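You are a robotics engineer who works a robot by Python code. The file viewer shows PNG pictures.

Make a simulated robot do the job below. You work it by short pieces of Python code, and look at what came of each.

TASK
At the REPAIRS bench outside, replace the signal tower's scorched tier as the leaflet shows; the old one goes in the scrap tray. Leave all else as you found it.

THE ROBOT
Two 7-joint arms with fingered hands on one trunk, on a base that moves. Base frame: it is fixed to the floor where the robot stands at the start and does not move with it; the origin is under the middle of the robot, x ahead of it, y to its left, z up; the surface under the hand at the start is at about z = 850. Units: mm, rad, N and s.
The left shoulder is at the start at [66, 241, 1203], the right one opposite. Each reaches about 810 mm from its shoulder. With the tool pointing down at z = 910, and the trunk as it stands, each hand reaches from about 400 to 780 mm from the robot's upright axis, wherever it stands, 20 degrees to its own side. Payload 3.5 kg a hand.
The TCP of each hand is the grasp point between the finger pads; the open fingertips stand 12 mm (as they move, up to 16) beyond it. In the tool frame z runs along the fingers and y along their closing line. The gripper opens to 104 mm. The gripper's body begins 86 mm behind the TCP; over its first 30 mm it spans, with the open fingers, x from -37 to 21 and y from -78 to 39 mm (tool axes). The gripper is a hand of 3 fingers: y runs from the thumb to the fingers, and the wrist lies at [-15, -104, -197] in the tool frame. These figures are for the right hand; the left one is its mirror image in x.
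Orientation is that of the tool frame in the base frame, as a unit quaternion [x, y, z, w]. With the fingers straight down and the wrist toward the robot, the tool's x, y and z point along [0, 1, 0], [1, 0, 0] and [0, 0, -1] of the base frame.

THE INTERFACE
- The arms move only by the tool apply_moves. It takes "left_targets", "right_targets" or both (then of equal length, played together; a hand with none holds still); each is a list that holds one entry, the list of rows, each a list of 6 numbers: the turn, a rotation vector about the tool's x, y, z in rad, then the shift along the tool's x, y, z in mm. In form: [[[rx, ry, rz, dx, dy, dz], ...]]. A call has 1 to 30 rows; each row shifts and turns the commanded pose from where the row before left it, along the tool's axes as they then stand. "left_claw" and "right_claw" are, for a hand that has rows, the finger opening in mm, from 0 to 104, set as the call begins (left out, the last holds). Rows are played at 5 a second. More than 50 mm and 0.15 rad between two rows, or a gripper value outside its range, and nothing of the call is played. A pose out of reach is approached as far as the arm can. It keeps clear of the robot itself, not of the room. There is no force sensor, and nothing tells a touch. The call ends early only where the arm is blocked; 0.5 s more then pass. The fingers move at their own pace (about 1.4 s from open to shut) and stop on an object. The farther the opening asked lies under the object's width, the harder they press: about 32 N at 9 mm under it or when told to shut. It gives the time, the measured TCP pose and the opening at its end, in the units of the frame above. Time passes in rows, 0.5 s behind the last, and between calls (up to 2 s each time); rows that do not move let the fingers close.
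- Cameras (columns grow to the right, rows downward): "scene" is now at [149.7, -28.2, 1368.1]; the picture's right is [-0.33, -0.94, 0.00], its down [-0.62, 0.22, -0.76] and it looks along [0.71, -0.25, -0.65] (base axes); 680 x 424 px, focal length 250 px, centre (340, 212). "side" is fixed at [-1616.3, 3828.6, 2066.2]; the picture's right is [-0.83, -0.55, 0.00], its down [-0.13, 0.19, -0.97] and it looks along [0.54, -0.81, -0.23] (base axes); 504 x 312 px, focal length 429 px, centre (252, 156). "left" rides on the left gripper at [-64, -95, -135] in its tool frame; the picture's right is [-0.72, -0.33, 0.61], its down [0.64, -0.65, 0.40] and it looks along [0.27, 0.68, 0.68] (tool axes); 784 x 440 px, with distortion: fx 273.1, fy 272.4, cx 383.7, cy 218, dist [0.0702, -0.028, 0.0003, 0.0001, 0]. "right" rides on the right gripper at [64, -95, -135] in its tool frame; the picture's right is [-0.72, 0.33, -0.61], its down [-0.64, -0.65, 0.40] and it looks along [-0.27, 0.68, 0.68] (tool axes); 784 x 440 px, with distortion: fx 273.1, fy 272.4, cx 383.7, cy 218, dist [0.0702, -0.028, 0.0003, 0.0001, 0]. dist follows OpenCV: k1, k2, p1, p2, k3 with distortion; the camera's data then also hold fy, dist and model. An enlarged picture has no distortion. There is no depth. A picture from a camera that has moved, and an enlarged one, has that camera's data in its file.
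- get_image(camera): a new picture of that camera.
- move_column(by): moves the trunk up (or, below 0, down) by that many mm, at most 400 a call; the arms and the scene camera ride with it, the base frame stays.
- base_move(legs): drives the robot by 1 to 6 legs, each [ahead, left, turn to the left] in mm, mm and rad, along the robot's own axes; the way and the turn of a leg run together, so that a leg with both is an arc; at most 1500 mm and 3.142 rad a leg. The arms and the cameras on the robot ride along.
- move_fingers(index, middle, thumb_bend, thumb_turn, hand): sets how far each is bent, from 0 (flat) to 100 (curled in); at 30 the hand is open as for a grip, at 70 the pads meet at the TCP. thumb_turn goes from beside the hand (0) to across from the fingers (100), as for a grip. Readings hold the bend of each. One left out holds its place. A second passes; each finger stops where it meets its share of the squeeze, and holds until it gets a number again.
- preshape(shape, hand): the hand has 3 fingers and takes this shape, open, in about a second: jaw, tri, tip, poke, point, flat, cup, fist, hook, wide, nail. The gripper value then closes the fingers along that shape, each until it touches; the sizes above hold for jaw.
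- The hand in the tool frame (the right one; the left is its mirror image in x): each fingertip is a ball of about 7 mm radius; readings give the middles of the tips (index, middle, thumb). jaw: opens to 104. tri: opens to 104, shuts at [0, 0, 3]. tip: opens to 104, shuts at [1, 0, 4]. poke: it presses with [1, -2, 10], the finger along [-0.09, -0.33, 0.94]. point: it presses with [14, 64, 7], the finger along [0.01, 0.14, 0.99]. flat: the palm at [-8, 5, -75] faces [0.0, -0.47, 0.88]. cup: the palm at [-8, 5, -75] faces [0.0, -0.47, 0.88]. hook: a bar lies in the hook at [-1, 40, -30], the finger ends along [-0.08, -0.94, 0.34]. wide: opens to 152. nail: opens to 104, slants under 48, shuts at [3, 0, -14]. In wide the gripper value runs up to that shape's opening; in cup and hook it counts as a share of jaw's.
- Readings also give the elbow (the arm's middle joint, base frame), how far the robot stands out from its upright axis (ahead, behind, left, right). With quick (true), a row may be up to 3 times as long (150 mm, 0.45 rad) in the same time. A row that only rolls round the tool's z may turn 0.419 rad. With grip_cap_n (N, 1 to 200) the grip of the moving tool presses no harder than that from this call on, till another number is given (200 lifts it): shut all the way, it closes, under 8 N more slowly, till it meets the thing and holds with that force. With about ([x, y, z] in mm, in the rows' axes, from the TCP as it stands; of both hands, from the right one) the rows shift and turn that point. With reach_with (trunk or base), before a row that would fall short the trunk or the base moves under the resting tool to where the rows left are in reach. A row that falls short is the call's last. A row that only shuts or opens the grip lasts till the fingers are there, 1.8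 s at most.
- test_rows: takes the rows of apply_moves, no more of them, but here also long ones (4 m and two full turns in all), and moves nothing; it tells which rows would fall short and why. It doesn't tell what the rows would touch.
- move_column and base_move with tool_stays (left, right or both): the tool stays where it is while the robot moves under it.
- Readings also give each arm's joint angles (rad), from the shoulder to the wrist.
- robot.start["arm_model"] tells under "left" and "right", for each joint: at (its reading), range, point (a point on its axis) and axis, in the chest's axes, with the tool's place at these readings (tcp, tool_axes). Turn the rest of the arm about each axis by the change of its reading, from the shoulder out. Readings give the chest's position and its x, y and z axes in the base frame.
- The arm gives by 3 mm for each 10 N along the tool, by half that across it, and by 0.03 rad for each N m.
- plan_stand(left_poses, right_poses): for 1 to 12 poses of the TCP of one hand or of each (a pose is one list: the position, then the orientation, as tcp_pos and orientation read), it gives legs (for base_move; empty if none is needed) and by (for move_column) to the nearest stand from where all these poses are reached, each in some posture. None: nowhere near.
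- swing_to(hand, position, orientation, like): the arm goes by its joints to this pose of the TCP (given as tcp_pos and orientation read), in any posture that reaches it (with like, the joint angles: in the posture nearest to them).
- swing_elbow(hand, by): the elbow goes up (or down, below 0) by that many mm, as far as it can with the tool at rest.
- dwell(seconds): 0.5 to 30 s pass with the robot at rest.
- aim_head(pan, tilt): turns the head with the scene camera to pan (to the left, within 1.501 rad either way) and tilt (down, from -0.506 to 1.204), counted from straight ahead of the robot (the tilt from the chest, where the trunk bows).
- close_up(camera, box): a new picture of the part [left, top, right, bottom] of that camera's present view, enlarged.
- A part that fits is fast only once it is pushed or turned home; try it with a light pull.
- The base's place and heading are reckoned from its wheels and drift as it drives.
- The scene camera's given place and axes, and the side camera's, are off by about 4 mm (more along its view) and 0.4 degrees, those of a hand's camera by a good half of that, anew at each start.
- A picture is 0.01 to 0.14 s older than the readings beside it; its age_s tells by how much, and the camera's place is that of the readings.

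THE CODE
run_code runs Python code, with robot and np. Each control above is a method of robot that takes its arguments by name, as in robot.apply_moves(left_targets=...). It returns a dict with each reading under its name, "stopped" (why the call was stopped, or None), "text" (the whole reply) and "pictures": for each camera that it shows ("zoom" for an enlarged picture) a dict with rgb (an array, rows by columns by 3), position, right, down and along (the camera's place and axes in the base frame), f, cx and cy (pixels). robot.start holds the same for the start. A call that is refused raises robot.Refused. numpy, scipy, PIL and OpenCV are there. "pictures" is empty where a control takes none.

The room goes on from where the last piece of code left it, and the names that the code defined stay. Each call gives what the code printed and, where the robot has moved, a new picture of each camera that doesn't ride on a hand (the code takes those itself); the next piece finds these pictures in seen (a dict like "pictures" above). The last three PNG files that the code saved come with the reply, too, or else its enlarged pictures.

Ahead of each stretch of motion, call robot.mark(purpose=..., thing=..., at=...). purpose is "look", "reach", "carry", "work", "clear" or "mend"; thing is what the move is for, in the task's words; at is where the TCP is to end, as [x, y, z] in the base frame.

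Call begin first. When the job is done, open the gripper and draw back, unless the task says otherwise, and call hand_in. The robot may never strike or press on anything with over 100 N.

Request:
begin()

```text
The code runs in /workdir/runs/start0.
time_s: 0.0
left_tcp_pos: [561.3, 0.2, 1308.5]
left_orientation: [0.707, 0.707, 0.0, 0.0]
left_width: 103.9
left_shape: jaw
left_bend: [30.0, 30.0, 30.0, 97.0]
left_fingertips: [[-6.2, 57.6, 2.6], [10.6, 59.1, 4.0], [-0.6, -59.2, 2.6]]
left_joint angles: [1.95, -0.195, -0.602, 0.935, 0.534, -2.009, 0.668]
left_elbow: [344.6, 165.6, 1298.5]
right_tcp_pos: [412.2, -388.8, 1295.5]
right_orientation: [0.706, 0.708, -0.001, 0.0]
right_width: 103.6
right_shape: jaw
right_bend: [30.0, 30.0, 30.0, 97.0]
right_fingertips: [[5.4, 57.1, 2.6], [-10.4, 59.5, 3.7], [-0.1, -59.9, 2.0]]
right_joint angles: [0.258, 2.122, 0.44, 1.775, 2.018, -1.349, 0.412]
right_elbow: [70.9, -490.0, 1375.9]
trunk travel left (down, up): [-300.0, 454.0]
robot x, y, heading: [-3.7, 2.0, -0.002]
stands out: [638.0, 240.0, 302.0, 566.0]
chest position: [44.8, -0.1, 1205.1]
chest axes: [[0.9919, 0.0, -0.1273], [0.0, 1.0, 0.0], [0.1273, 0.0, 0.9919]]
head pan, tilt: [-0.337, 0.714]
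at 0 s; pictures: scene, side
```

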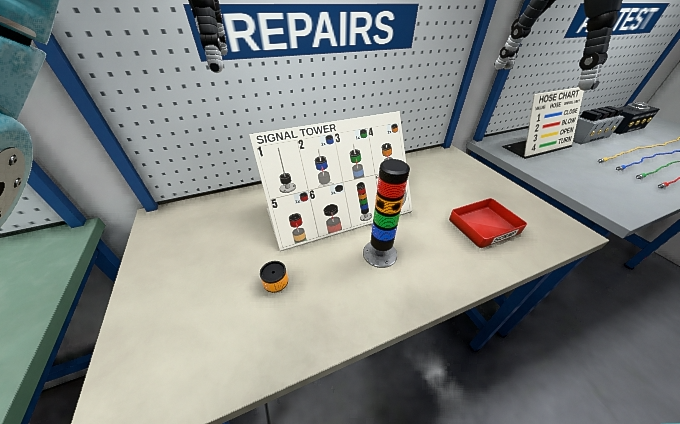

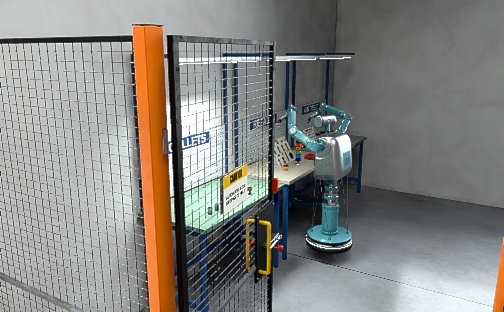

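```python
from PIL import Image
import json
def save(p,name,scale=1):
    im=Image.fromarray(p['rgb'])
    if scale!=1: im=im.resize((int(im.width*scale),int(im.height*scale)),Image.LANCZOS)
    im.save(name)
r=robot.close_up(camera='scene',box=[245,105,425,255]); z1=r['pictures']['zoom']; save(z1,'z1.png')
print(r['text'])
print({k:(v if k!='rgb' else v.shape) for k,v in z1.items()})
r=robot.close_up(camera='scene',box=[335,150,445,280]); z2=r['pictures']['zoom']; save(z2,'z2.png')
r=robot.close_up(camera='scene',box=[240,245,310,305]); z3=r['pictures']['zoom']; save(z3,'z3.png')
print(robot.start.keys())
print(robot.start['arm_model'])
```

```text
2.83 times; it has an f, cx and cy of its own
{'position': array([ 149.7,  -28.2, 1368.1]), 'right': array([-0.3304, -0.9439,  0.    ]), 'down': array([-0.6176,  0.2162, -0.7562]), 'along': array([ 0.7137, -0.2498, -0.6543]), 'f': 705.6, 'cx': 354.1, 'cy': 302.5, 'age_s': 0.031, 'rgb': (424, 680, 3)}
dict_keys(['stopped', 'text', 'time_s', 'left_tcp_pos', 'left_orientation', 'left_width', 'left_shape', 'left_bend', 'left_fingertips', 'left_joint angles', 'left_elbow', 'right_tcp_pos', 'right_orientation', 'right_width', 'right_shape', 'right_bend', 'right_fingertips', 'right_joint angles', 'right_elbow', 'trunk travel left (down, up)', 'robot x, y, heading', 'stands out', 'chest position', 'chest axes', 'head pan, tilt', 'pictures', 'arm_model'])
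{'left': {'at': [1.95006, -0.19478, -0.60144, 0.93619, 0.53425, -2.00818, 0.66898], 'range': [[-1.15192, 2.96706], [-0.40143, 2.56563], [-2.56563, 2.56563], [0.03491, 2.51327], [-2.86234, 2.86234], [-2.00713, 2.00713], [-3.00197, 3.00197]], 'point': [[20.0, 173.5, 0.0], [20.0, 240.5, 0.0], [102.5, 223.0, 32.9], [283.2, 166.2, 130.4], [330.1, 121.1, 197.7], [370.4, 14.8, 349.0], [408.8, 14.8, 309.7]], 'axis': [[0.0, -1.0, 0.0], [-0.3702, 0.0, 0.9289], [-0.9114, 0.1935, -0.3632], [0.0613, -0.8089, -0.5847], [-0.2126, 0.5618, -0.7995], [-0.4437, -0.7845, -0.4333], [-0.6986, 0.0, 0.7155]], 'slides': [False, False, False, False, False, False, False], 'tcp': [499.1, -0.3, 166.7], 'tool_axes': [[-0.0001, 1.0, 0.0], [0.9919, 0.0001, 0.1273], [0.1273, 0.0, -0.9919]]}, 'right': {'at': [0.25901, 2.12319, 0.4393, 1.77465, 2.01708, -1.34914, 0.41207], 'range': [[-1.15192, 2.96706], [-0.40143, 2.56563], [-2.56563, 2.56563], [0.03491, 2.51327], [-2.86234, 2.86234], [-2.00713, 2.00713], [-3.00197, 3.00197]], 'point': [[20.0, -173.5, 0.0], [20.0, -240.5, 0.0], [7.8, -317.5, 45.9], [1.9, -490.9, 169.7], [73.4, -478.7, 229.0], [223.5, -404.7, 317.4], [261.9, -404.7, 278.0]], 'axis': [[0.0, -1.0, 0.0], [-0.9666, 0.0, -0.2562], [-0.1344, -0.8513, 0.5072], [-0.6085, 0.4749, 0.6358], [0.7931, 0.3909, 0.4672], [0.2867, -0.9162, 0.2799], [0.6986, 0.0, -0.7155]], 'slides': [False, False, False, False, False, False, False], 'tcp': [352.2, -389.6, 135.1], 'tool_axes': [[-0.0001, 1.0, -0.0001], [0.9919, 0.0002, 0.1274], [0.1274, -0.0001, -0.9919]]}}
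at 0 s; pictures: z1.png, z2.png, z3.png
```

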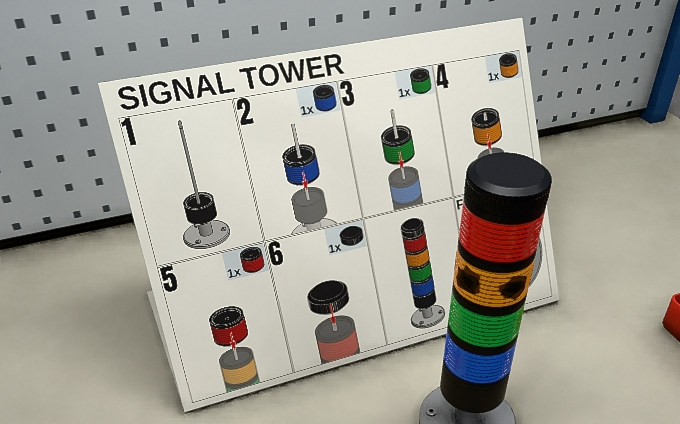

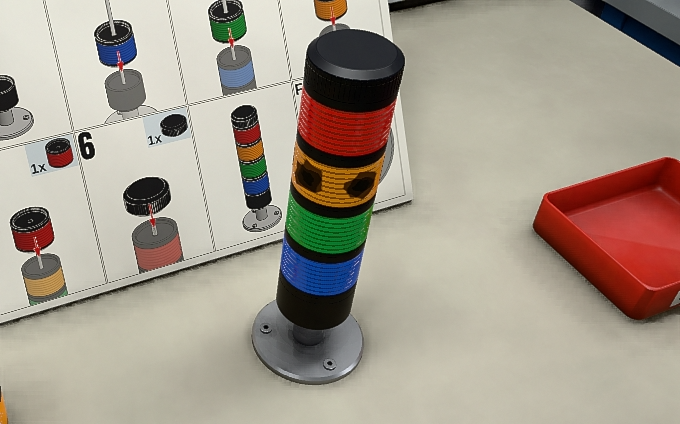

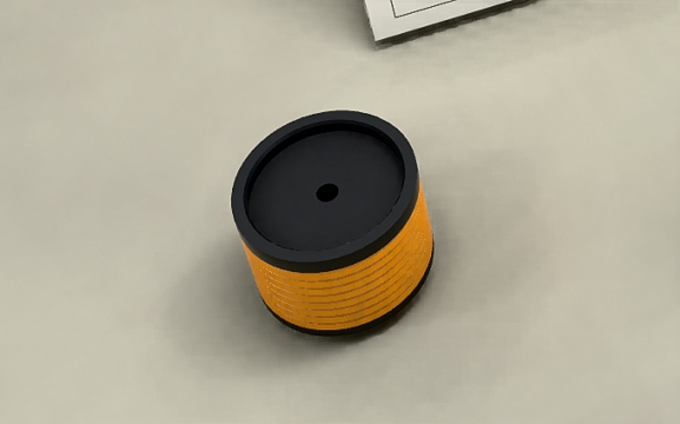

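```python
rl=robot.get_image(camera='left'); pl=rl['pictures']['left']; save(pl,'l.png')
rr=robot.get_image(camera='right'); pr=rr['pictures']['right']; save(pr,'r.png')
for p in (pl,pr): print({k:(v if k!='rgb' else v.shape) for k,v in p.items()})
r=robot.close_up(camera='scene',box=[300,170,420,245]); z1=r['pictures']['zoom']; save(z1,'z1.png',1.5)
```

```text
{'position': array([ 467.3,  -65.4, 1443.3]), 'right': array([-0.3254, -0.7196, -0.6135]), 'down': array([-0.6532,  0.6402, -0.4044]), 'along': array([ 0.6837,  0.2691, -0.6783]), 'f': 273.1, 'cx': 383.7, 'cy': 218.0, 'fy': 272.4, 'dist': array([ 0.0702, -0.028 ,  0.0003,  0.0001,  0.    ]), 'model': 'radial', 'age_s': 0.051, 'rgb': (440, 784, 3)}
{'position': array([ 318.5, -326.2, 1429.4]), 'right': array([ 0.3268, -0.7189,  0.6135]), 'down': array([-0.6515, -0.6416, -0.4048]), 'along': array([ 0.6846, -0.2674, -0.6781]), 'f': 273.1, 'cx': 383.7, 'cy': 218.0, 'fy': 272.4, 'dist': array([ 0.0702, -0.028 ,  0.0003,  0.0001,  0.    ]), 'model': 'radial', 'age_s': 0.023, 'rgb': (440, 784, 3)}
at 0 s; pictures: l.png, r.png, z1.png
```

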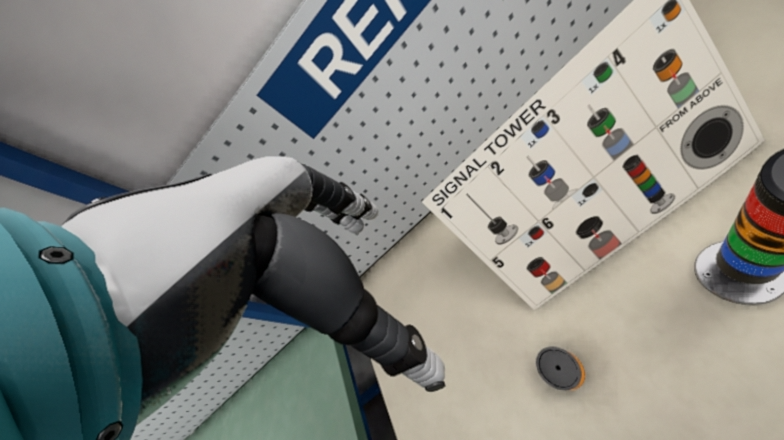

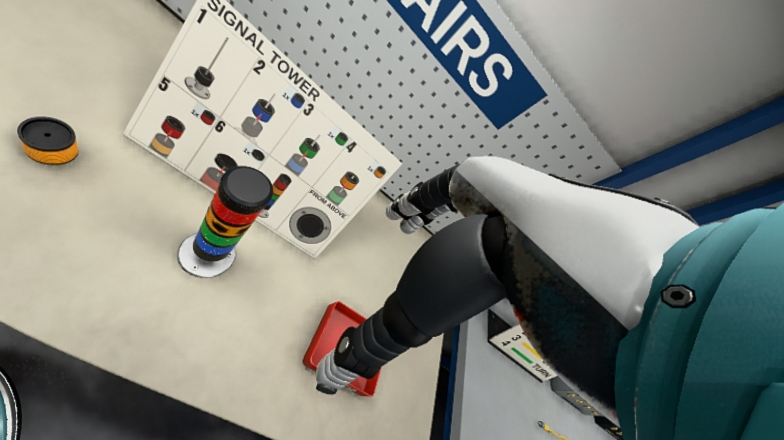

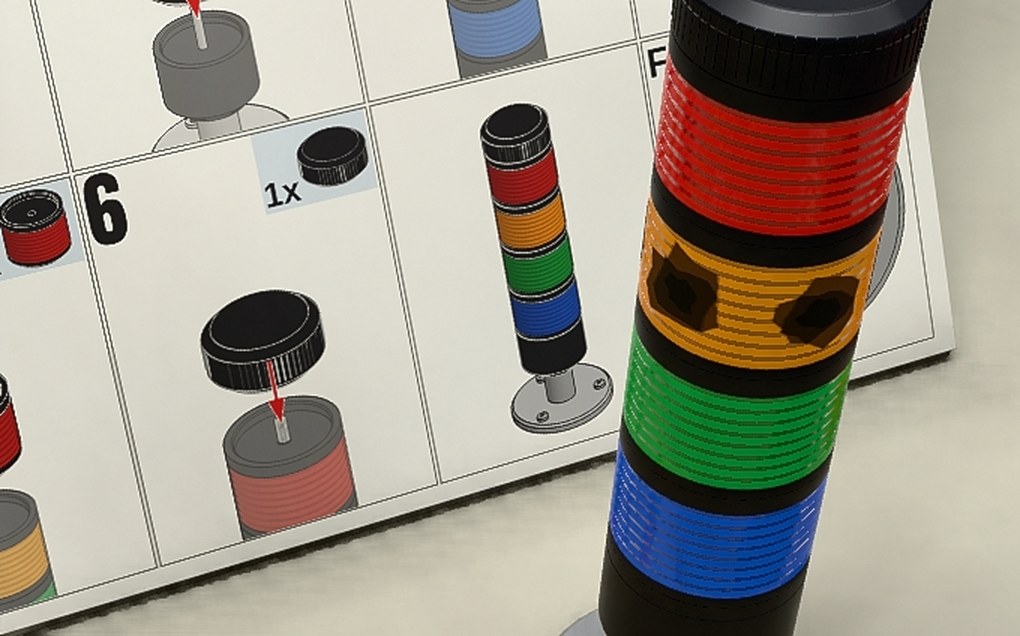

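```python
r=robot.close_up(camera='left',box=[620,0,784,190]); z1=r['pictures']['zoom']; save(z1,'z1.png',1.5)
r=robot.close_up(camera='scene',box=[245,125,345,195]); z1=r['pictures']['zoom']; save(z1,'z2.png',1.5)
r=robot.close_up(camera='scene',box=[260,180,360,250]); z1=r['pictures']['zoom']; save(z1,'z3.png',1.5)
```

```text
at 0 s; pictures: z1.png, z2.png, z3.png
```

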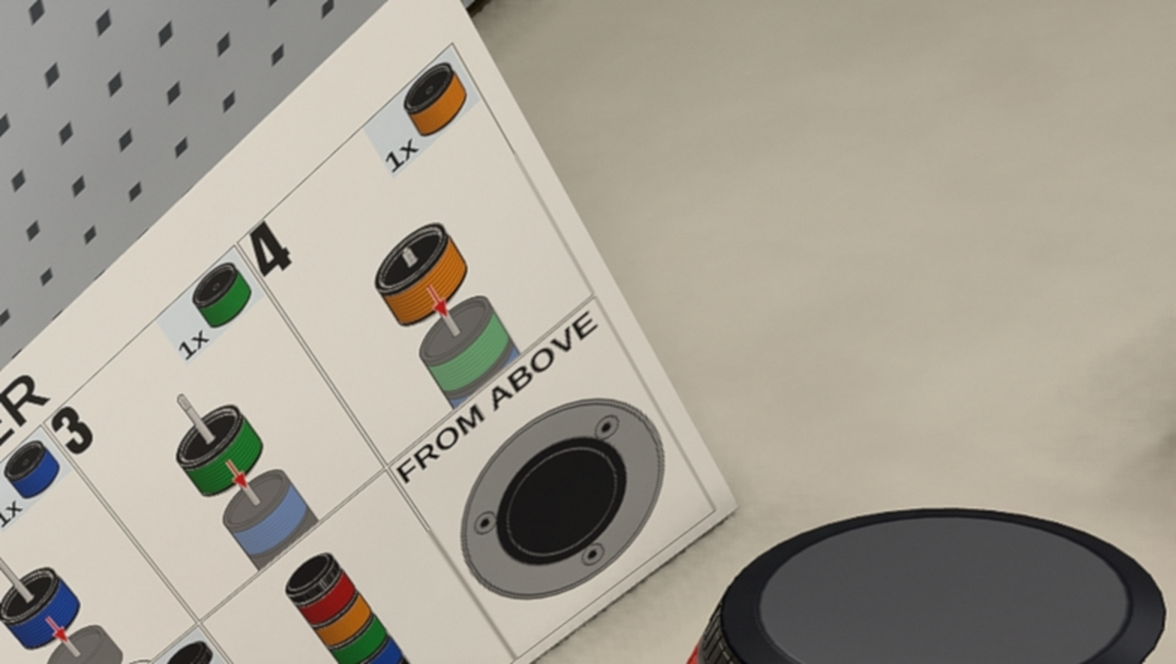

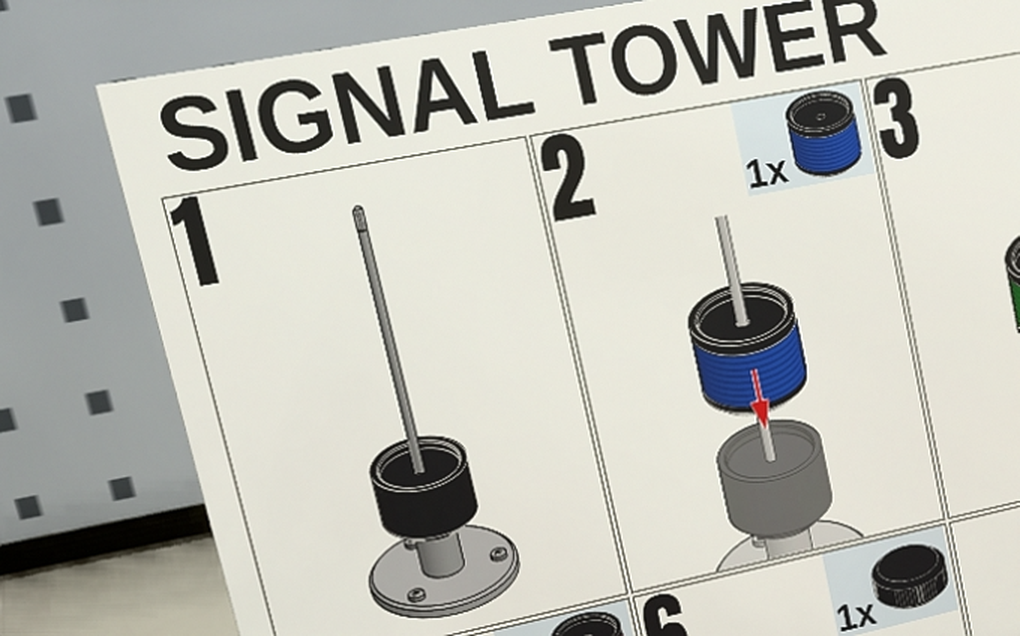

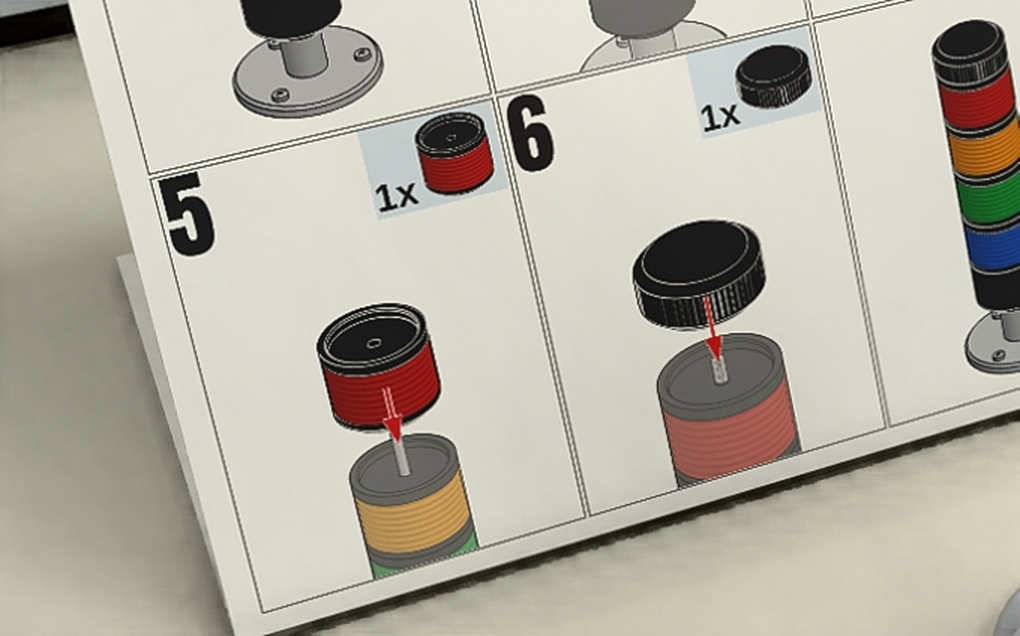

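```python
r=robot.close_up(camera='scene',box=[268,140,292,160]); z1=r['pictures']['zoom']; save(z1,'z1.png',1.5)
r=robot.close_up(camera='scene',box=[315,200,350,228]); z1=r['pictures']['zoom']; save(z1,'z2.png',1.5)
r=robot.close_up(camera='right',box=[165,150,295,290]); zr=r['pictures']['zoom']; save(zr,'z3.png',2)
print({k:(v if k!='rgb' else v.shape) for k,v in zr.items()})
```

```text
{'position': array([ 318.5, -326.2, 1429.4]), 'right': array([ 0.3268, -0.7189,  0.6135]), 'down': array([-0.6515, -0.6416, -0.4048]), 'along': array([ 0.6846, -0.2674, -0.6781]), 'f': 872.0, 'cx': 870.3, 'cy': 215.3, 'age_s': 0.023, 'rgb': (443, 784, 3)}
at 0 s; pictures: z1.png, z2.png, z3.png
```

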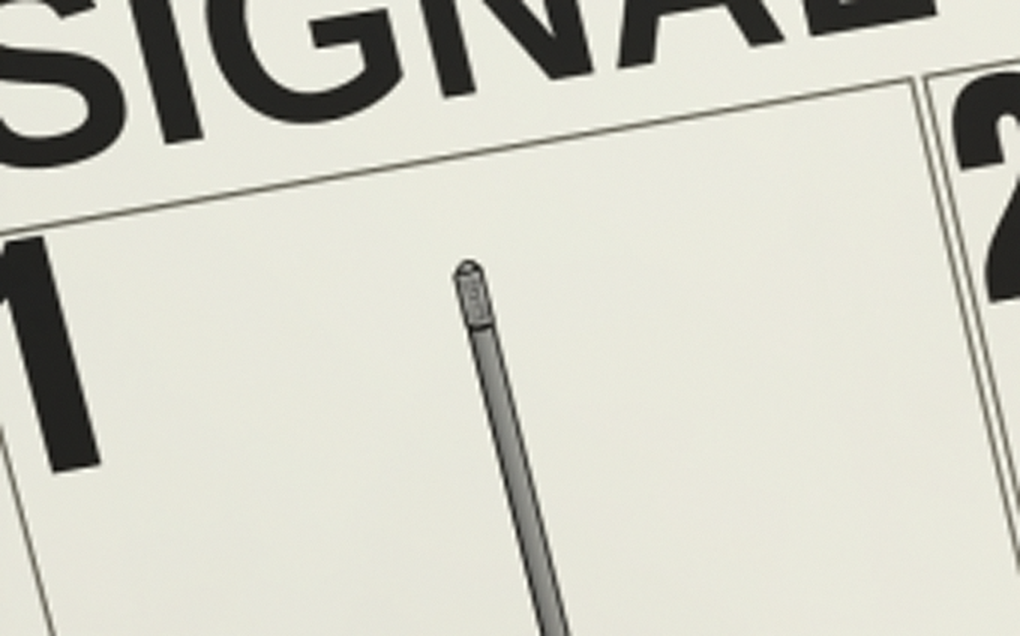

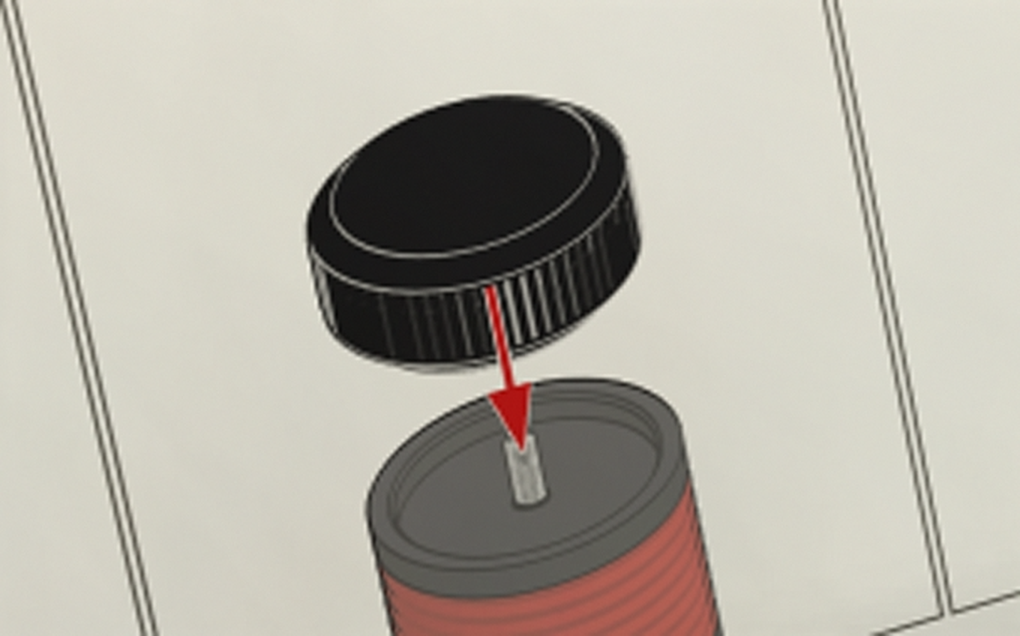

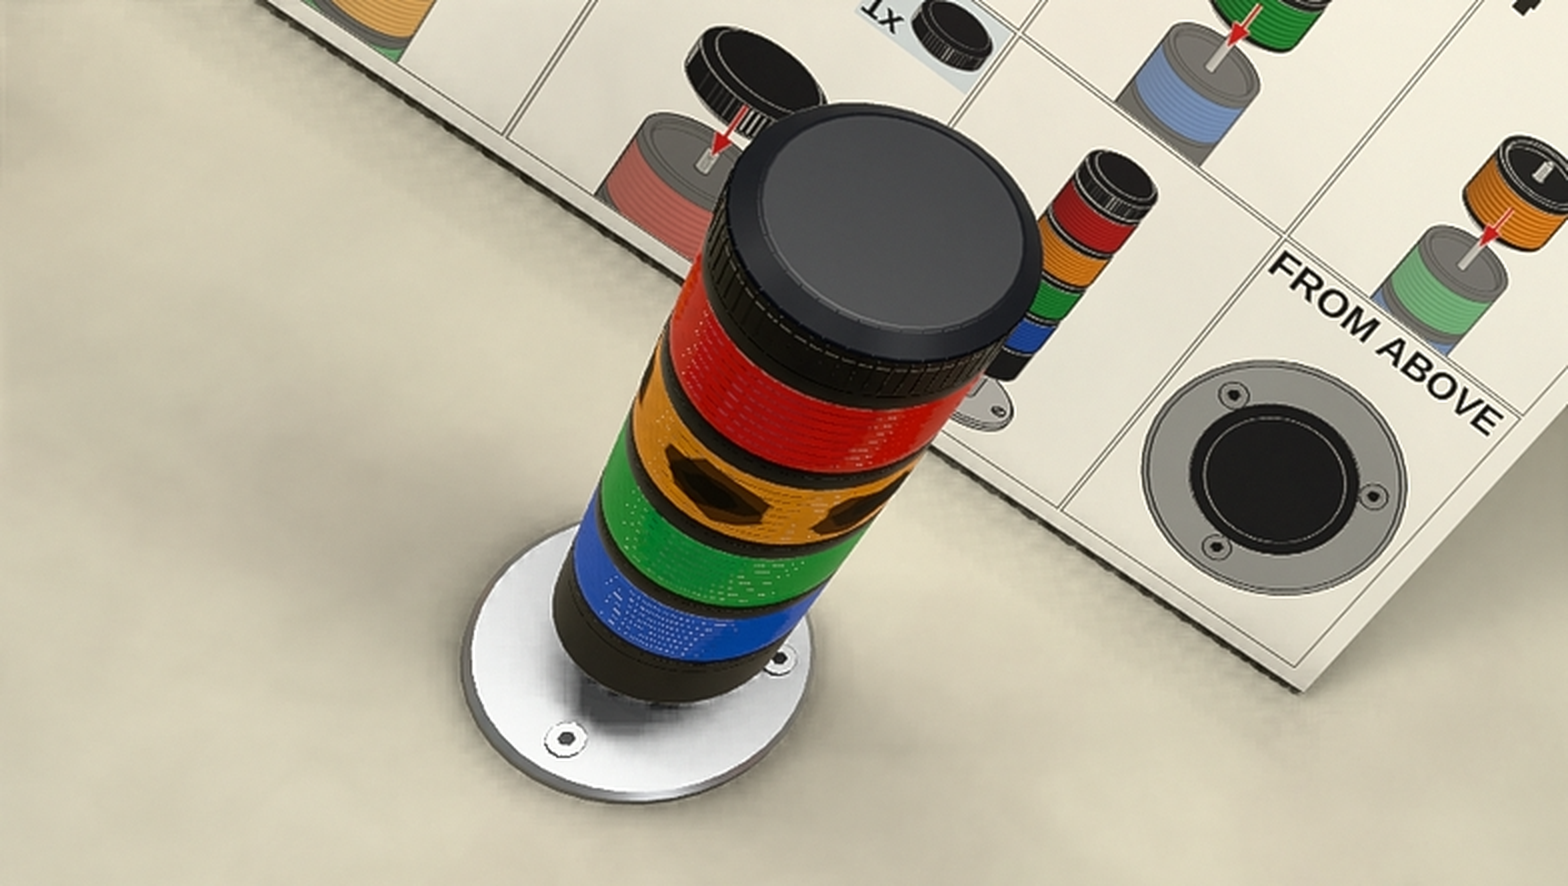

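```python
import cv2
from scipy.spatial.transform import Rotation as Rot
from scipy.optimize import least_squares
def ray(p,u,v):
    if 'dist' in p and p.get('dist') is not None:
        K=np.array([[p['f'],0,p['cx']],[0,p['fy'],p['cy']],[0,0,1]])
        x,y=cv2.undistortPoints(np.array([[[u,v]]],float),K,np.array(p['dist']))[0,0]
    else:
        x=(u-p['cx'])/p['f']; y=(v-p['cy'])/p['f']
    d=x*np.array(p['right'])+y*np.array(p['down'])+np.array(p['along'])
    return np.array(p['position'],float),d/np.linalg.norm(d)
def proj(p,X):
    X=np.atleast_2d(X)-p['position']
    c=np.stack([X@p['right'],X@p['down'],X@p['along']],1)
    x=c[:,0]/c[:,2]; y=c[:,1]/c[:,2]
    if 'dist' in p and p.get('dist') is not None:
        k1,k2,p1,p2,k3=p['dist']; r2=x*x+y*y; f=1+k1*r2+k2*r2**2+k3*r2**3
        x,y=x*f+2*p1*x*y+p2*(r2+2*x*x), y*f+p1*(r2+2*y*y)+2*p2*x*y
        return np.stack([p['f']*x+p['cx'],p['fy']*y+p['cy']],1)
    return np.stack([p['f']*x+p['cx'],p['f']*y+p['cy']],1)
def onz(p,u,v,z):
    o,d=ray(p,u,v); return o+d*(z-o[2])/d[2]
def tri(obs):
    A=np.zeros((3,3)); b=np.zeros(3); rs=[]
    for p,u,v in obs:
        o,d=ray(p,u,v); M=np.eye(3)-np.outer(d,d); A+=M; b+=M@o; rs.append((o,d))
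    X=np.linalg.solve(A,b)
    return X,[float(np.linalg.norm(np.cross(X-o,d))) for o,d in rs]
def zoom(cam,box):
    return robot.close_up(camera=cam,box=[int(b) for b in box])['pictures']['zoom']
Ts=zoom('scene',[335,150,445,280]); Tr=zr; Tl=zoom('left',[660,130,784,320])
Ss=zoom('scene',[240,245,310,305]); Sr=zoom('right',[5,105,90,175]); Sl=zoom('left',[525,335,600,400])
save(Tl,'z1.png',2); save(Sr,'z2.png',1.5); save(Sl,'z3.png',1.5)
```

```text
at 0 s; pictures: z1.png, z2.png, z3.png
```

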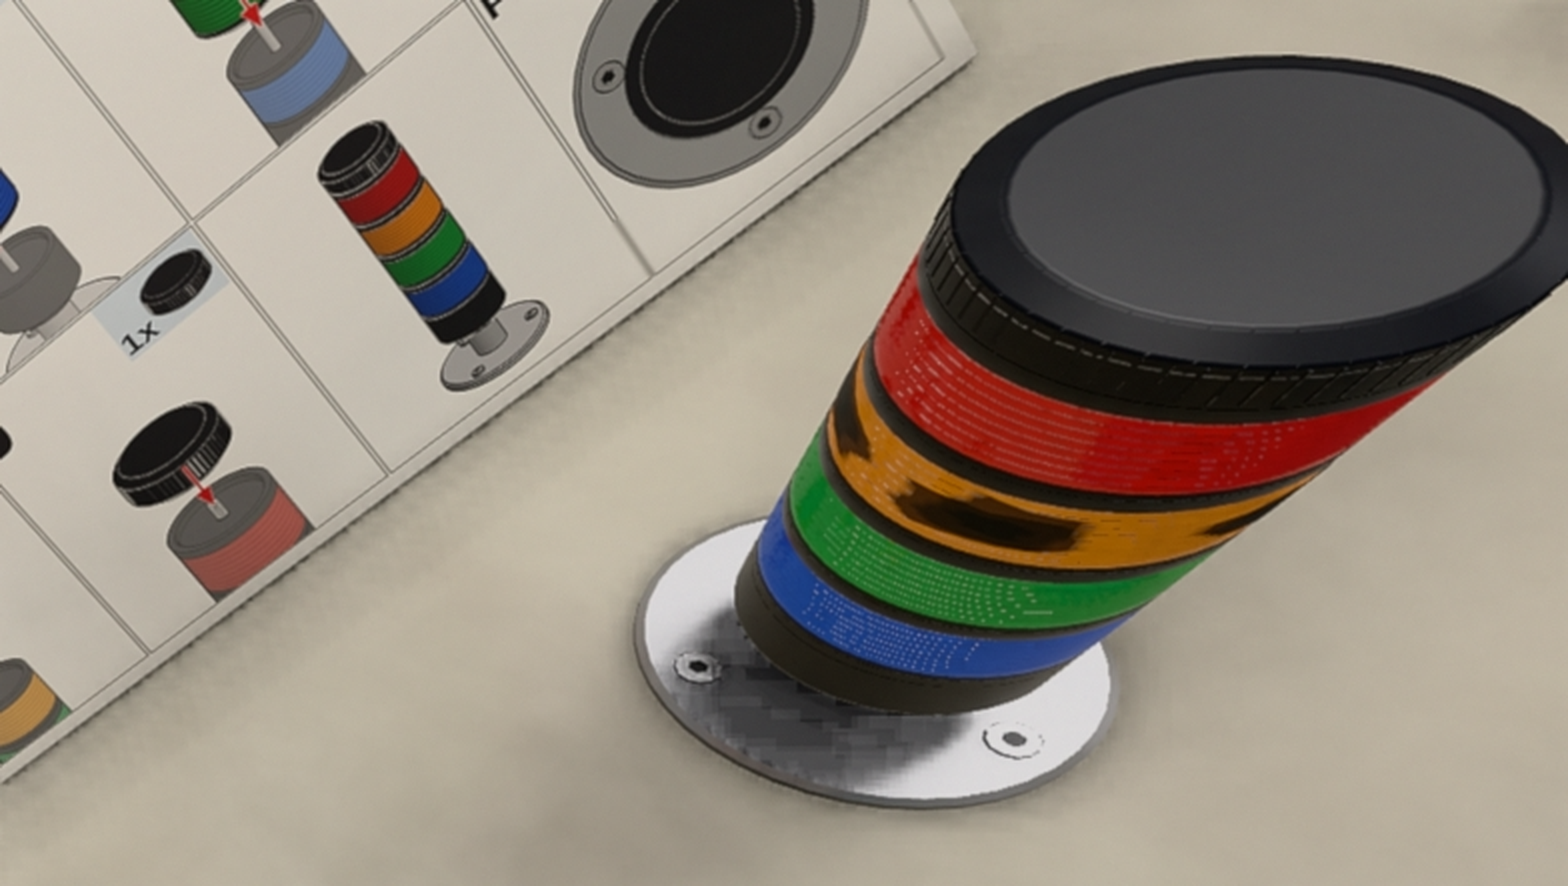

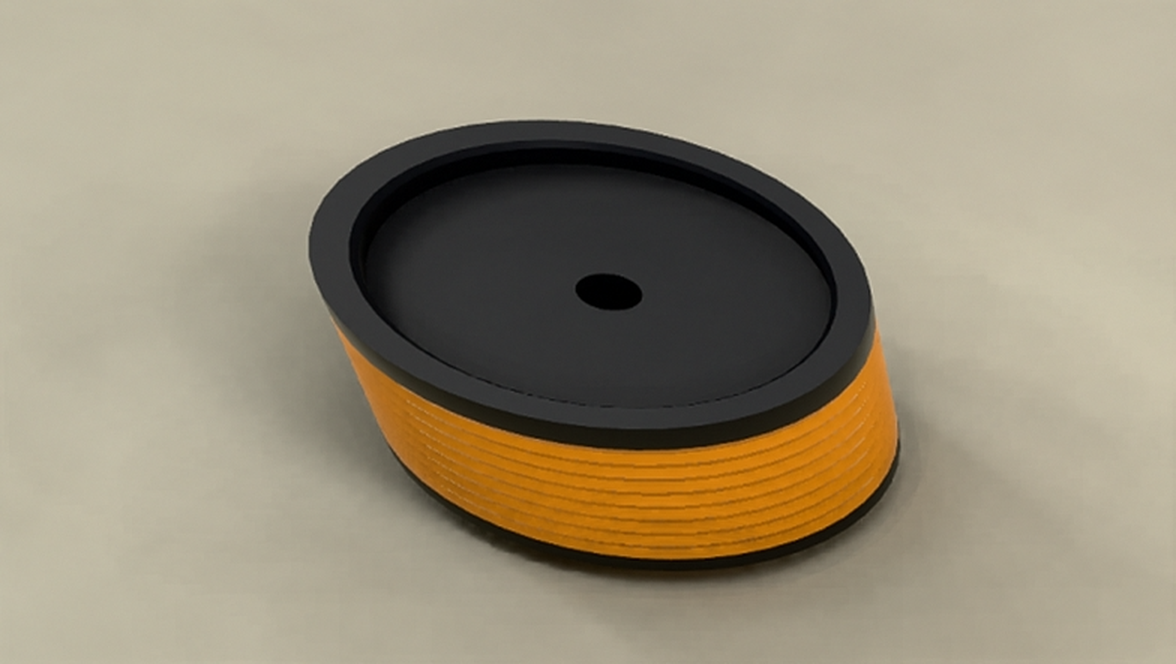

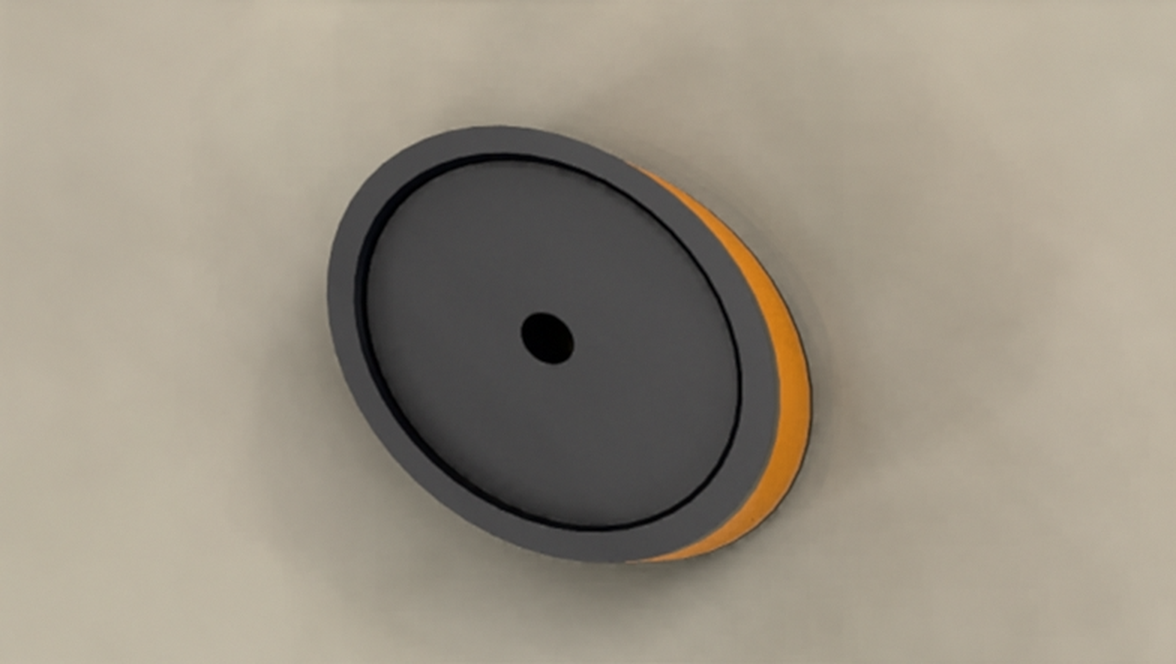

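```python
print('hole',tri([(Ss,327.5,192.5),(Sr,608.5/1.5,291.5/1.5),(Sl,547/1.5,338/1.5)]))
print('hole rl',tri([(Sr,608.5/1.5,291.5/1.5),(Sl,547/1.5,338/1.5)]))
# screws
print('screw near',tri([(Ts,329.5,364),(Tr,566/2,738/2),(Tl,1014/2,739/2)]))
print('screw left',tri([(Ts,265.5,328),(Tl,698/2,667/2)]))
print('screw right', onz(Tr,780/2,658/2,857))
print('cap top',tri([(Ts,356,52),(Tr,893/2,220/2),(Tl,1276/2,196/2)]))
print('cap top rl',tri([(Tr,893/2,220/2),(Tl,1276/2,196/2)]))
sc=robot.start['pictures']['scene']
for n,(u,v) in dict(tab_fr=(607,241),tab_fl=(70,423),tab_bl=(137,211),tab_br=(460,148),leafL=(279,249),leafR=(411,213)).items(): print(n,onz(sc,u,v,850))
Ys=zoom('scene',[440,190,535,255]); save(Ys,'z1.png',1.5); save(Ts,'z2.png',2)
Yr=zoom('right',[290,290,400,410]); save(Yr,'z3.png',1.5)
```

```text
hole (array([528.05940218,   4.79861166, 881.11408202]), [1.7589484686059664, 1.9071570053527478, 2.8839662731967914])
hole rl (array([529.21661992,   7.8955671 , 873.371737  ]), [1.3558883535099278, 1.355888353509951])
screw near (array([ 492.72643091, -274.18889026,  847.02832155]), [2.4615701475247804, 0.8857922780716865, 2.4961150702336217])
screw left (array([ 542.4280832 , -240.84920755,  848.01769535]), [2.437515980675024, 2.437515980674974])
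screw right [ 543.24460228 -302.14615288  857.        ]
cap top (array([ 524.6782101 , -272.16417071, 1112.3146782 ]), [2.701162864150803, 0.6059977050463908, 2.3181668320414746])
cap top rl (array([ 525.95843883, -271.14624233, 1110.33375785]), [0.47622270117865867, 0.4762227011785684])
tab_fr [ 351.10878133 -889.91871358  850.        ]
tab_fl [369.59329609 353.90421147 850.        ]
tab_bl [933.20110984 383.09203417 850.        ]
tab_br [ 952.29232054 -882.35576015  850.        ]
leafL [624.8717276  -19.45934833 850.        ]
leafR [ 636.20309437 -436.03343202  850.        ]
at 0 s; pictures: z1.png, z2.png, z3.png
```

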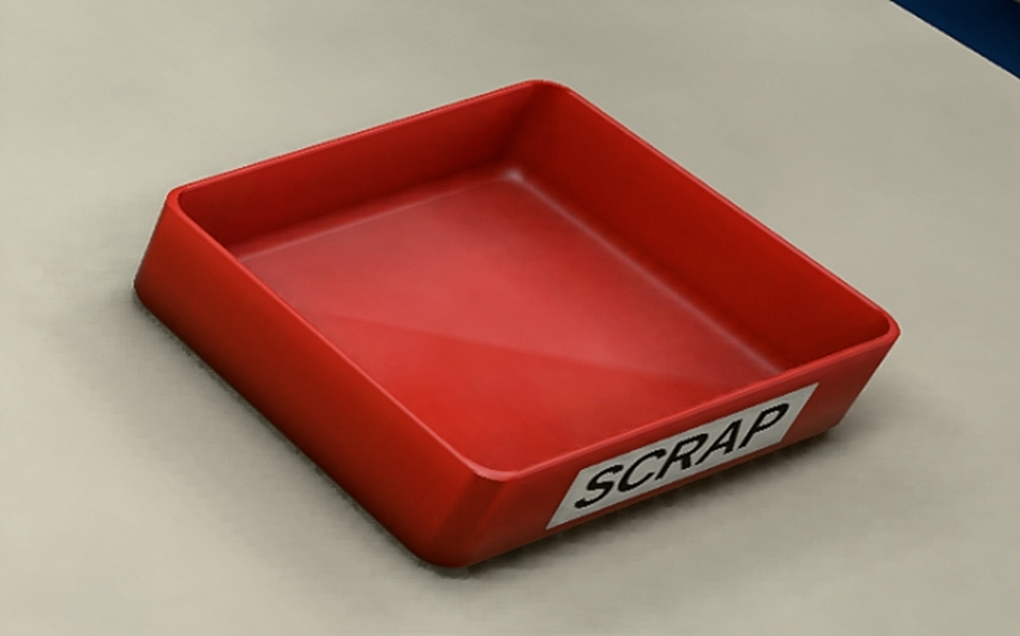

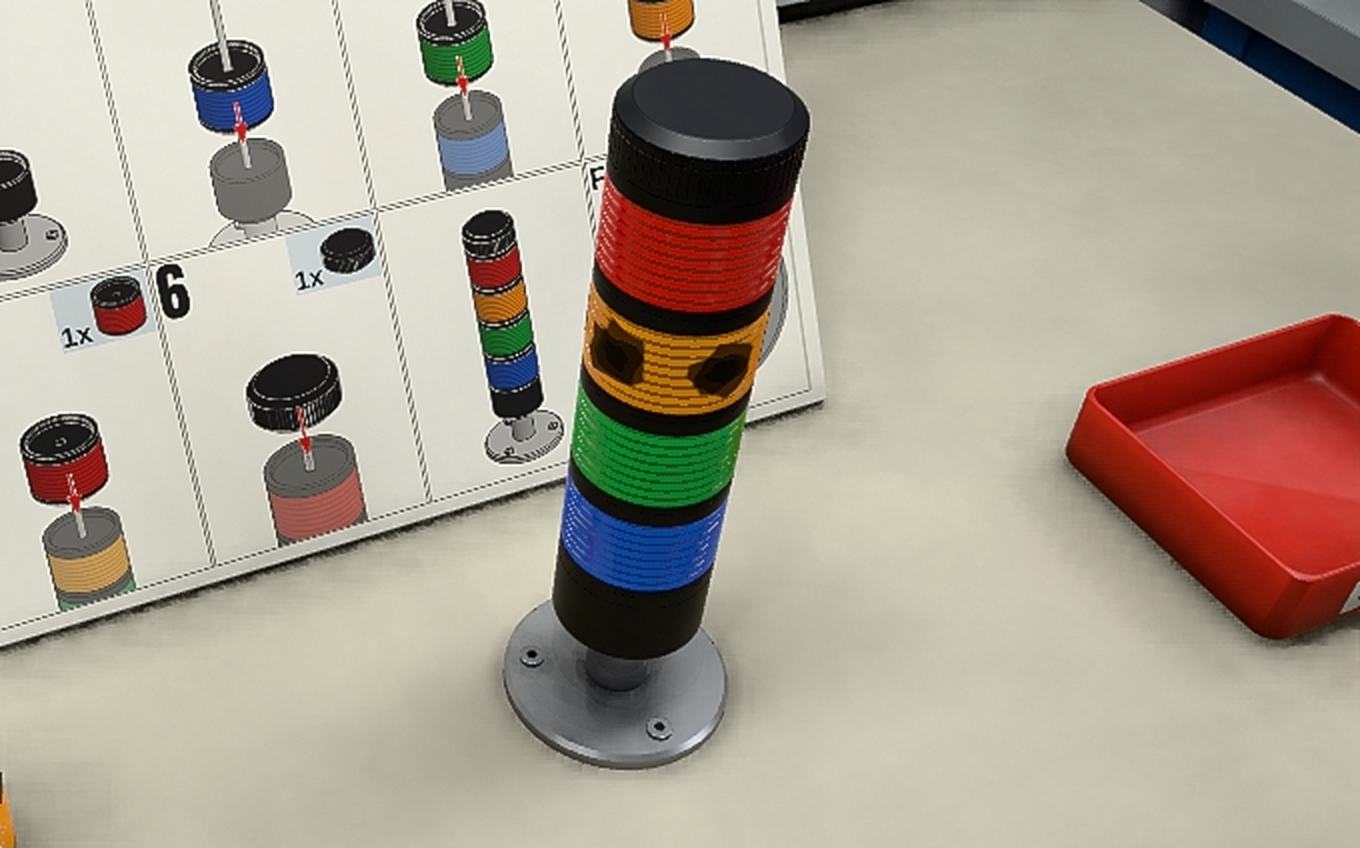

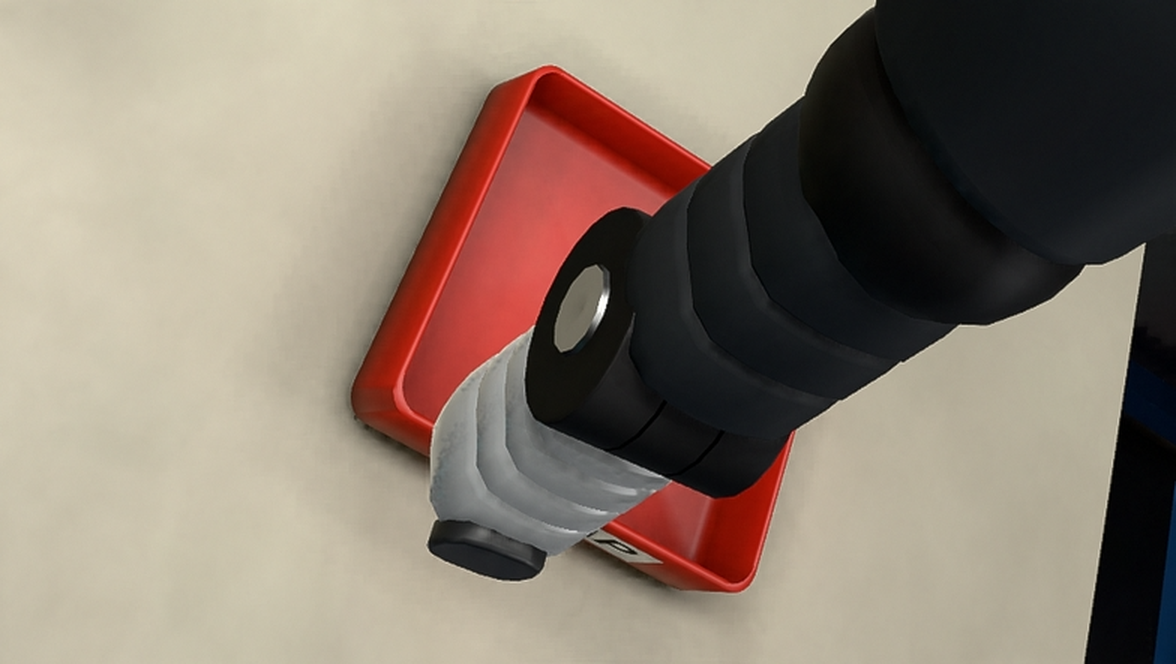

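```python
def cyl_hit(p,u,v,c,R):
    o,d=ray(p,u,v); oo=o[:2]-c; a=d[:2]@d[:2]; b=2*oo@d[:2]; cc=oo@oo-R*R
    D=b*b-4*a*cc
    if D<0: return None
    t=(-b-np.sqrt(D))/(2*a); return o+t*d
def tang(p,pts):
    # plane through camera and the silhouette points
    ds=np.array([ray(p,u,v)[1] for u,v in pts]); 
    az=np.arctan2(ds[:,1],ds[:,0]); return az
azs={}
for n,p,L,Rr in [('s',Ts,[(600/2,220/2),(577/2,420/2),(565/2,520/2)],[(785/2,245/2),(742/2,440/2),(720/2,530/2)]),
                 ('r',Tr,[(682/2,290/2),(612/2,460/2),(585/2,520/2)],[(960/2,410/2),(850/2,560/2),(805/2,620/2)]),
                 ('l',Tl,[(900/2,290/2),(805/2,455/2),(768/2,520/2)],[(1420/2,395/2),(1190/2,572/2),(1120/2,628/2)])]:
    a=tang(p,L); b=tang(p,Rr); print(n,np.degrees(a),np.degrees(b))
    azs[n]=(p['position'][:2],a.mean(),b.mean())
A=[];B=[]
for n,(o,a,b) in azs.items():
    m=(a+b)/2; nn=np.array([-np.sin(m),np.cos(m)]); A.append(nn); B.append(nn@o)
c=np.linalg.lstsq(np.array(A),np.array(B),rcond=None)[0]; print(c,np.array(A)@c-B)
for n,(o,a,b) in azs.items(): print(n,'R',np.linalg.norm(c-o)*np.sin(abs(a-b)/2))
def profile(p,c,R,z0=840,z1=1125):
    o=p['position'][:2]; d=(o-c)/np.linalg.norm(o-c)
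    zs=np.arange(z0,z1,0.5); X=np.c_[np.tile(c+d*R,(len(zs),1)),zs]; uv=proj(p,X)
    col=cv2.remap(p['rgb'],uv[:,0:1].astype(np.float32),uv[:,1:2].astype(np.float32),cv2.INTER_LINEAR)[:,0].astype(float)
    sat=col.max(1)-col.min(1); m=sat>40
    e=np.where(m[1:]!=m[:-1])[0]
    return zs[e]
for p in (Ts,Tr,Tl): print(profile(p,c,29.5))
```

```text
s [-29.61191454 -29.64940889 -29.64734895] [-37.18413363 -37.10628215 -36.96704799]
r [22.27576499 22.03129487 22.05097787] [6.47315178 6.33529876 6.3225092 ]
l [-65.81681034 -65.73731919 -65.71402986] [-81.65459764 -81.64719251 -81.72018028]
[ 526.9902963  -274.45818838] [ 1.796424   -1.16393479 -1.32761194]
s R 29.269322173308655
r R 29.418096994968934
l R 30.10380255681478
[ 924.   958.   967.5 1001.  1010.5 1044.5 1053.5 1087.5]
[ 926.5  959.5  969.  1001.5 1010.5 1023.  1031.  1045.  1053.  1086.5]
[ 909.5  944.   954.   987.5  996.5 1006.  1021.  1032.5 1040.5 1076. ]
at 0 s; pictures: none, as the robot has not moved
```

```python
Ls=zoom('scene',[245,105,425,255]); Ll=zoom('left',[415,0,784,315]); Lr=zoom('right',[115,0,410,265])
save(Ls,'z1.png',2); save(Ll,'z2.png',2); save(Lr,'z3.png',2)
R0=np.array([[0,1,0],[1,0,0],[0,0,-1]],float).T
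def Rz(a): return Rot.from_euler('z',a).as_matrix()
def rows_from(p,R,poses):
    rows=[]
    for q,Q in poses:
        rows.append(list(map(float,np.r_[Rot.from_matrix(R.T@Q).as_rotvec(),R.T@(np.array(q,float)-p)])))
        p=np.array(q,float);R=Q
    return rows
S=robot.start
cmd={h:(np.array(S[h+'_tcp_pos'],float),Rot.from_quat(S[h+'_orientation']).as_matrix()) for h in ('left','right')}
P=[([526,-273,1150],R0),([526,-273,1104],R0),([526,-273,1150],R0),([450,-400,1100],R0),([450,-400,858],R0),([450,-400,1150],R0),([526,-273,1150],R0),([526,-273,1035],R0),([526,-273,1160],R0),([480,-580,1100],R0),([480,-580,880],R0)]
print(robot.test_rows(right_targets=[rows_from(*cmd['right'],P)])['text'])
for yaw in (0,-0.5,-0.9):
    Q=Rz(yaw)@R0
    P=[([528,5,950],Q),([528,5,875],Q),([528,5,1000],Q),([526,-150,1160],Q),([526,-273,1160],Q),([526,-273,1035],Q)]
    print(yaw,robot.test_rows(left_targets=[rows_from(*cmd['left'],P)])['text'])
```

```text
every row is in reach
right fingertips at the last pose, as now bent (base frame): [[538.0, -575.0, 877.0], [539.0, -592.0, 875.0], [421.0, -580.0, 877.0]]
0 left hand would fall short: row 5, 6 (row 5: joint 2 at its end (1 is at the shoulder); short by 101.0 mm and 0.0 rad; no clear posture reaches the last pose from here; it does with the base 0.0 mm ahead and -100.0 to the left; it does with the tool turned by [-0.524, 0.0, 0.0] rad about the base axes; with reach_with the robot looks for a place from which the rows are in reach)
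left fingertips at the last pose, as now bent (base frame): [[585.0, -280.0, 1031.0], [586.0, -263.0, 1030.0], [468.0, -274.0, 1032.0]]
-0.5 left hand would fall short: row 5, 6 (row 5: joint 2 at its end (1 is at the shoulder); short by 62.0 mm and 0.0 rad; no clear posture reaches the last pose from here; it does with the base 0.0 mm ahead and -100.0 to the left; it does with the tool turned by [-0.244, -0.454, 0.0] rad about the base axes; with reach_with the robot looks for a place from which the rows are in reach)
left fingertips at the last pose, as now bent (base frame): [[575.0, -307.0, 1031.0], [584.0, -292.0, 1030.0], [475.0, -245.0, 1032.0]]
-0.9 left hand would fall short: row 5, 6 (row 5: joint 2 at its end (1 is at the shoulder); short by 53.0 mm and 0.0 rad; no clear posture reaches the last pose from here; it does with the base 100.0 mm ahead and 0.0 to the left; it does with the tool turned by [-0.209, -0.157, 0.0] rad about the base axes; with reach_with the robot looks for a place from which the rows are in reach)
left fingertips at the last pose, as now bent (base frame): [[558.0, -323.0, 1031.0], [572.0, -313.0, 1030.0], [490.0, -227.0, 1032.0]]
at 0 s; pictures: scene, side, z1.png, z2.png, z3.png
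```

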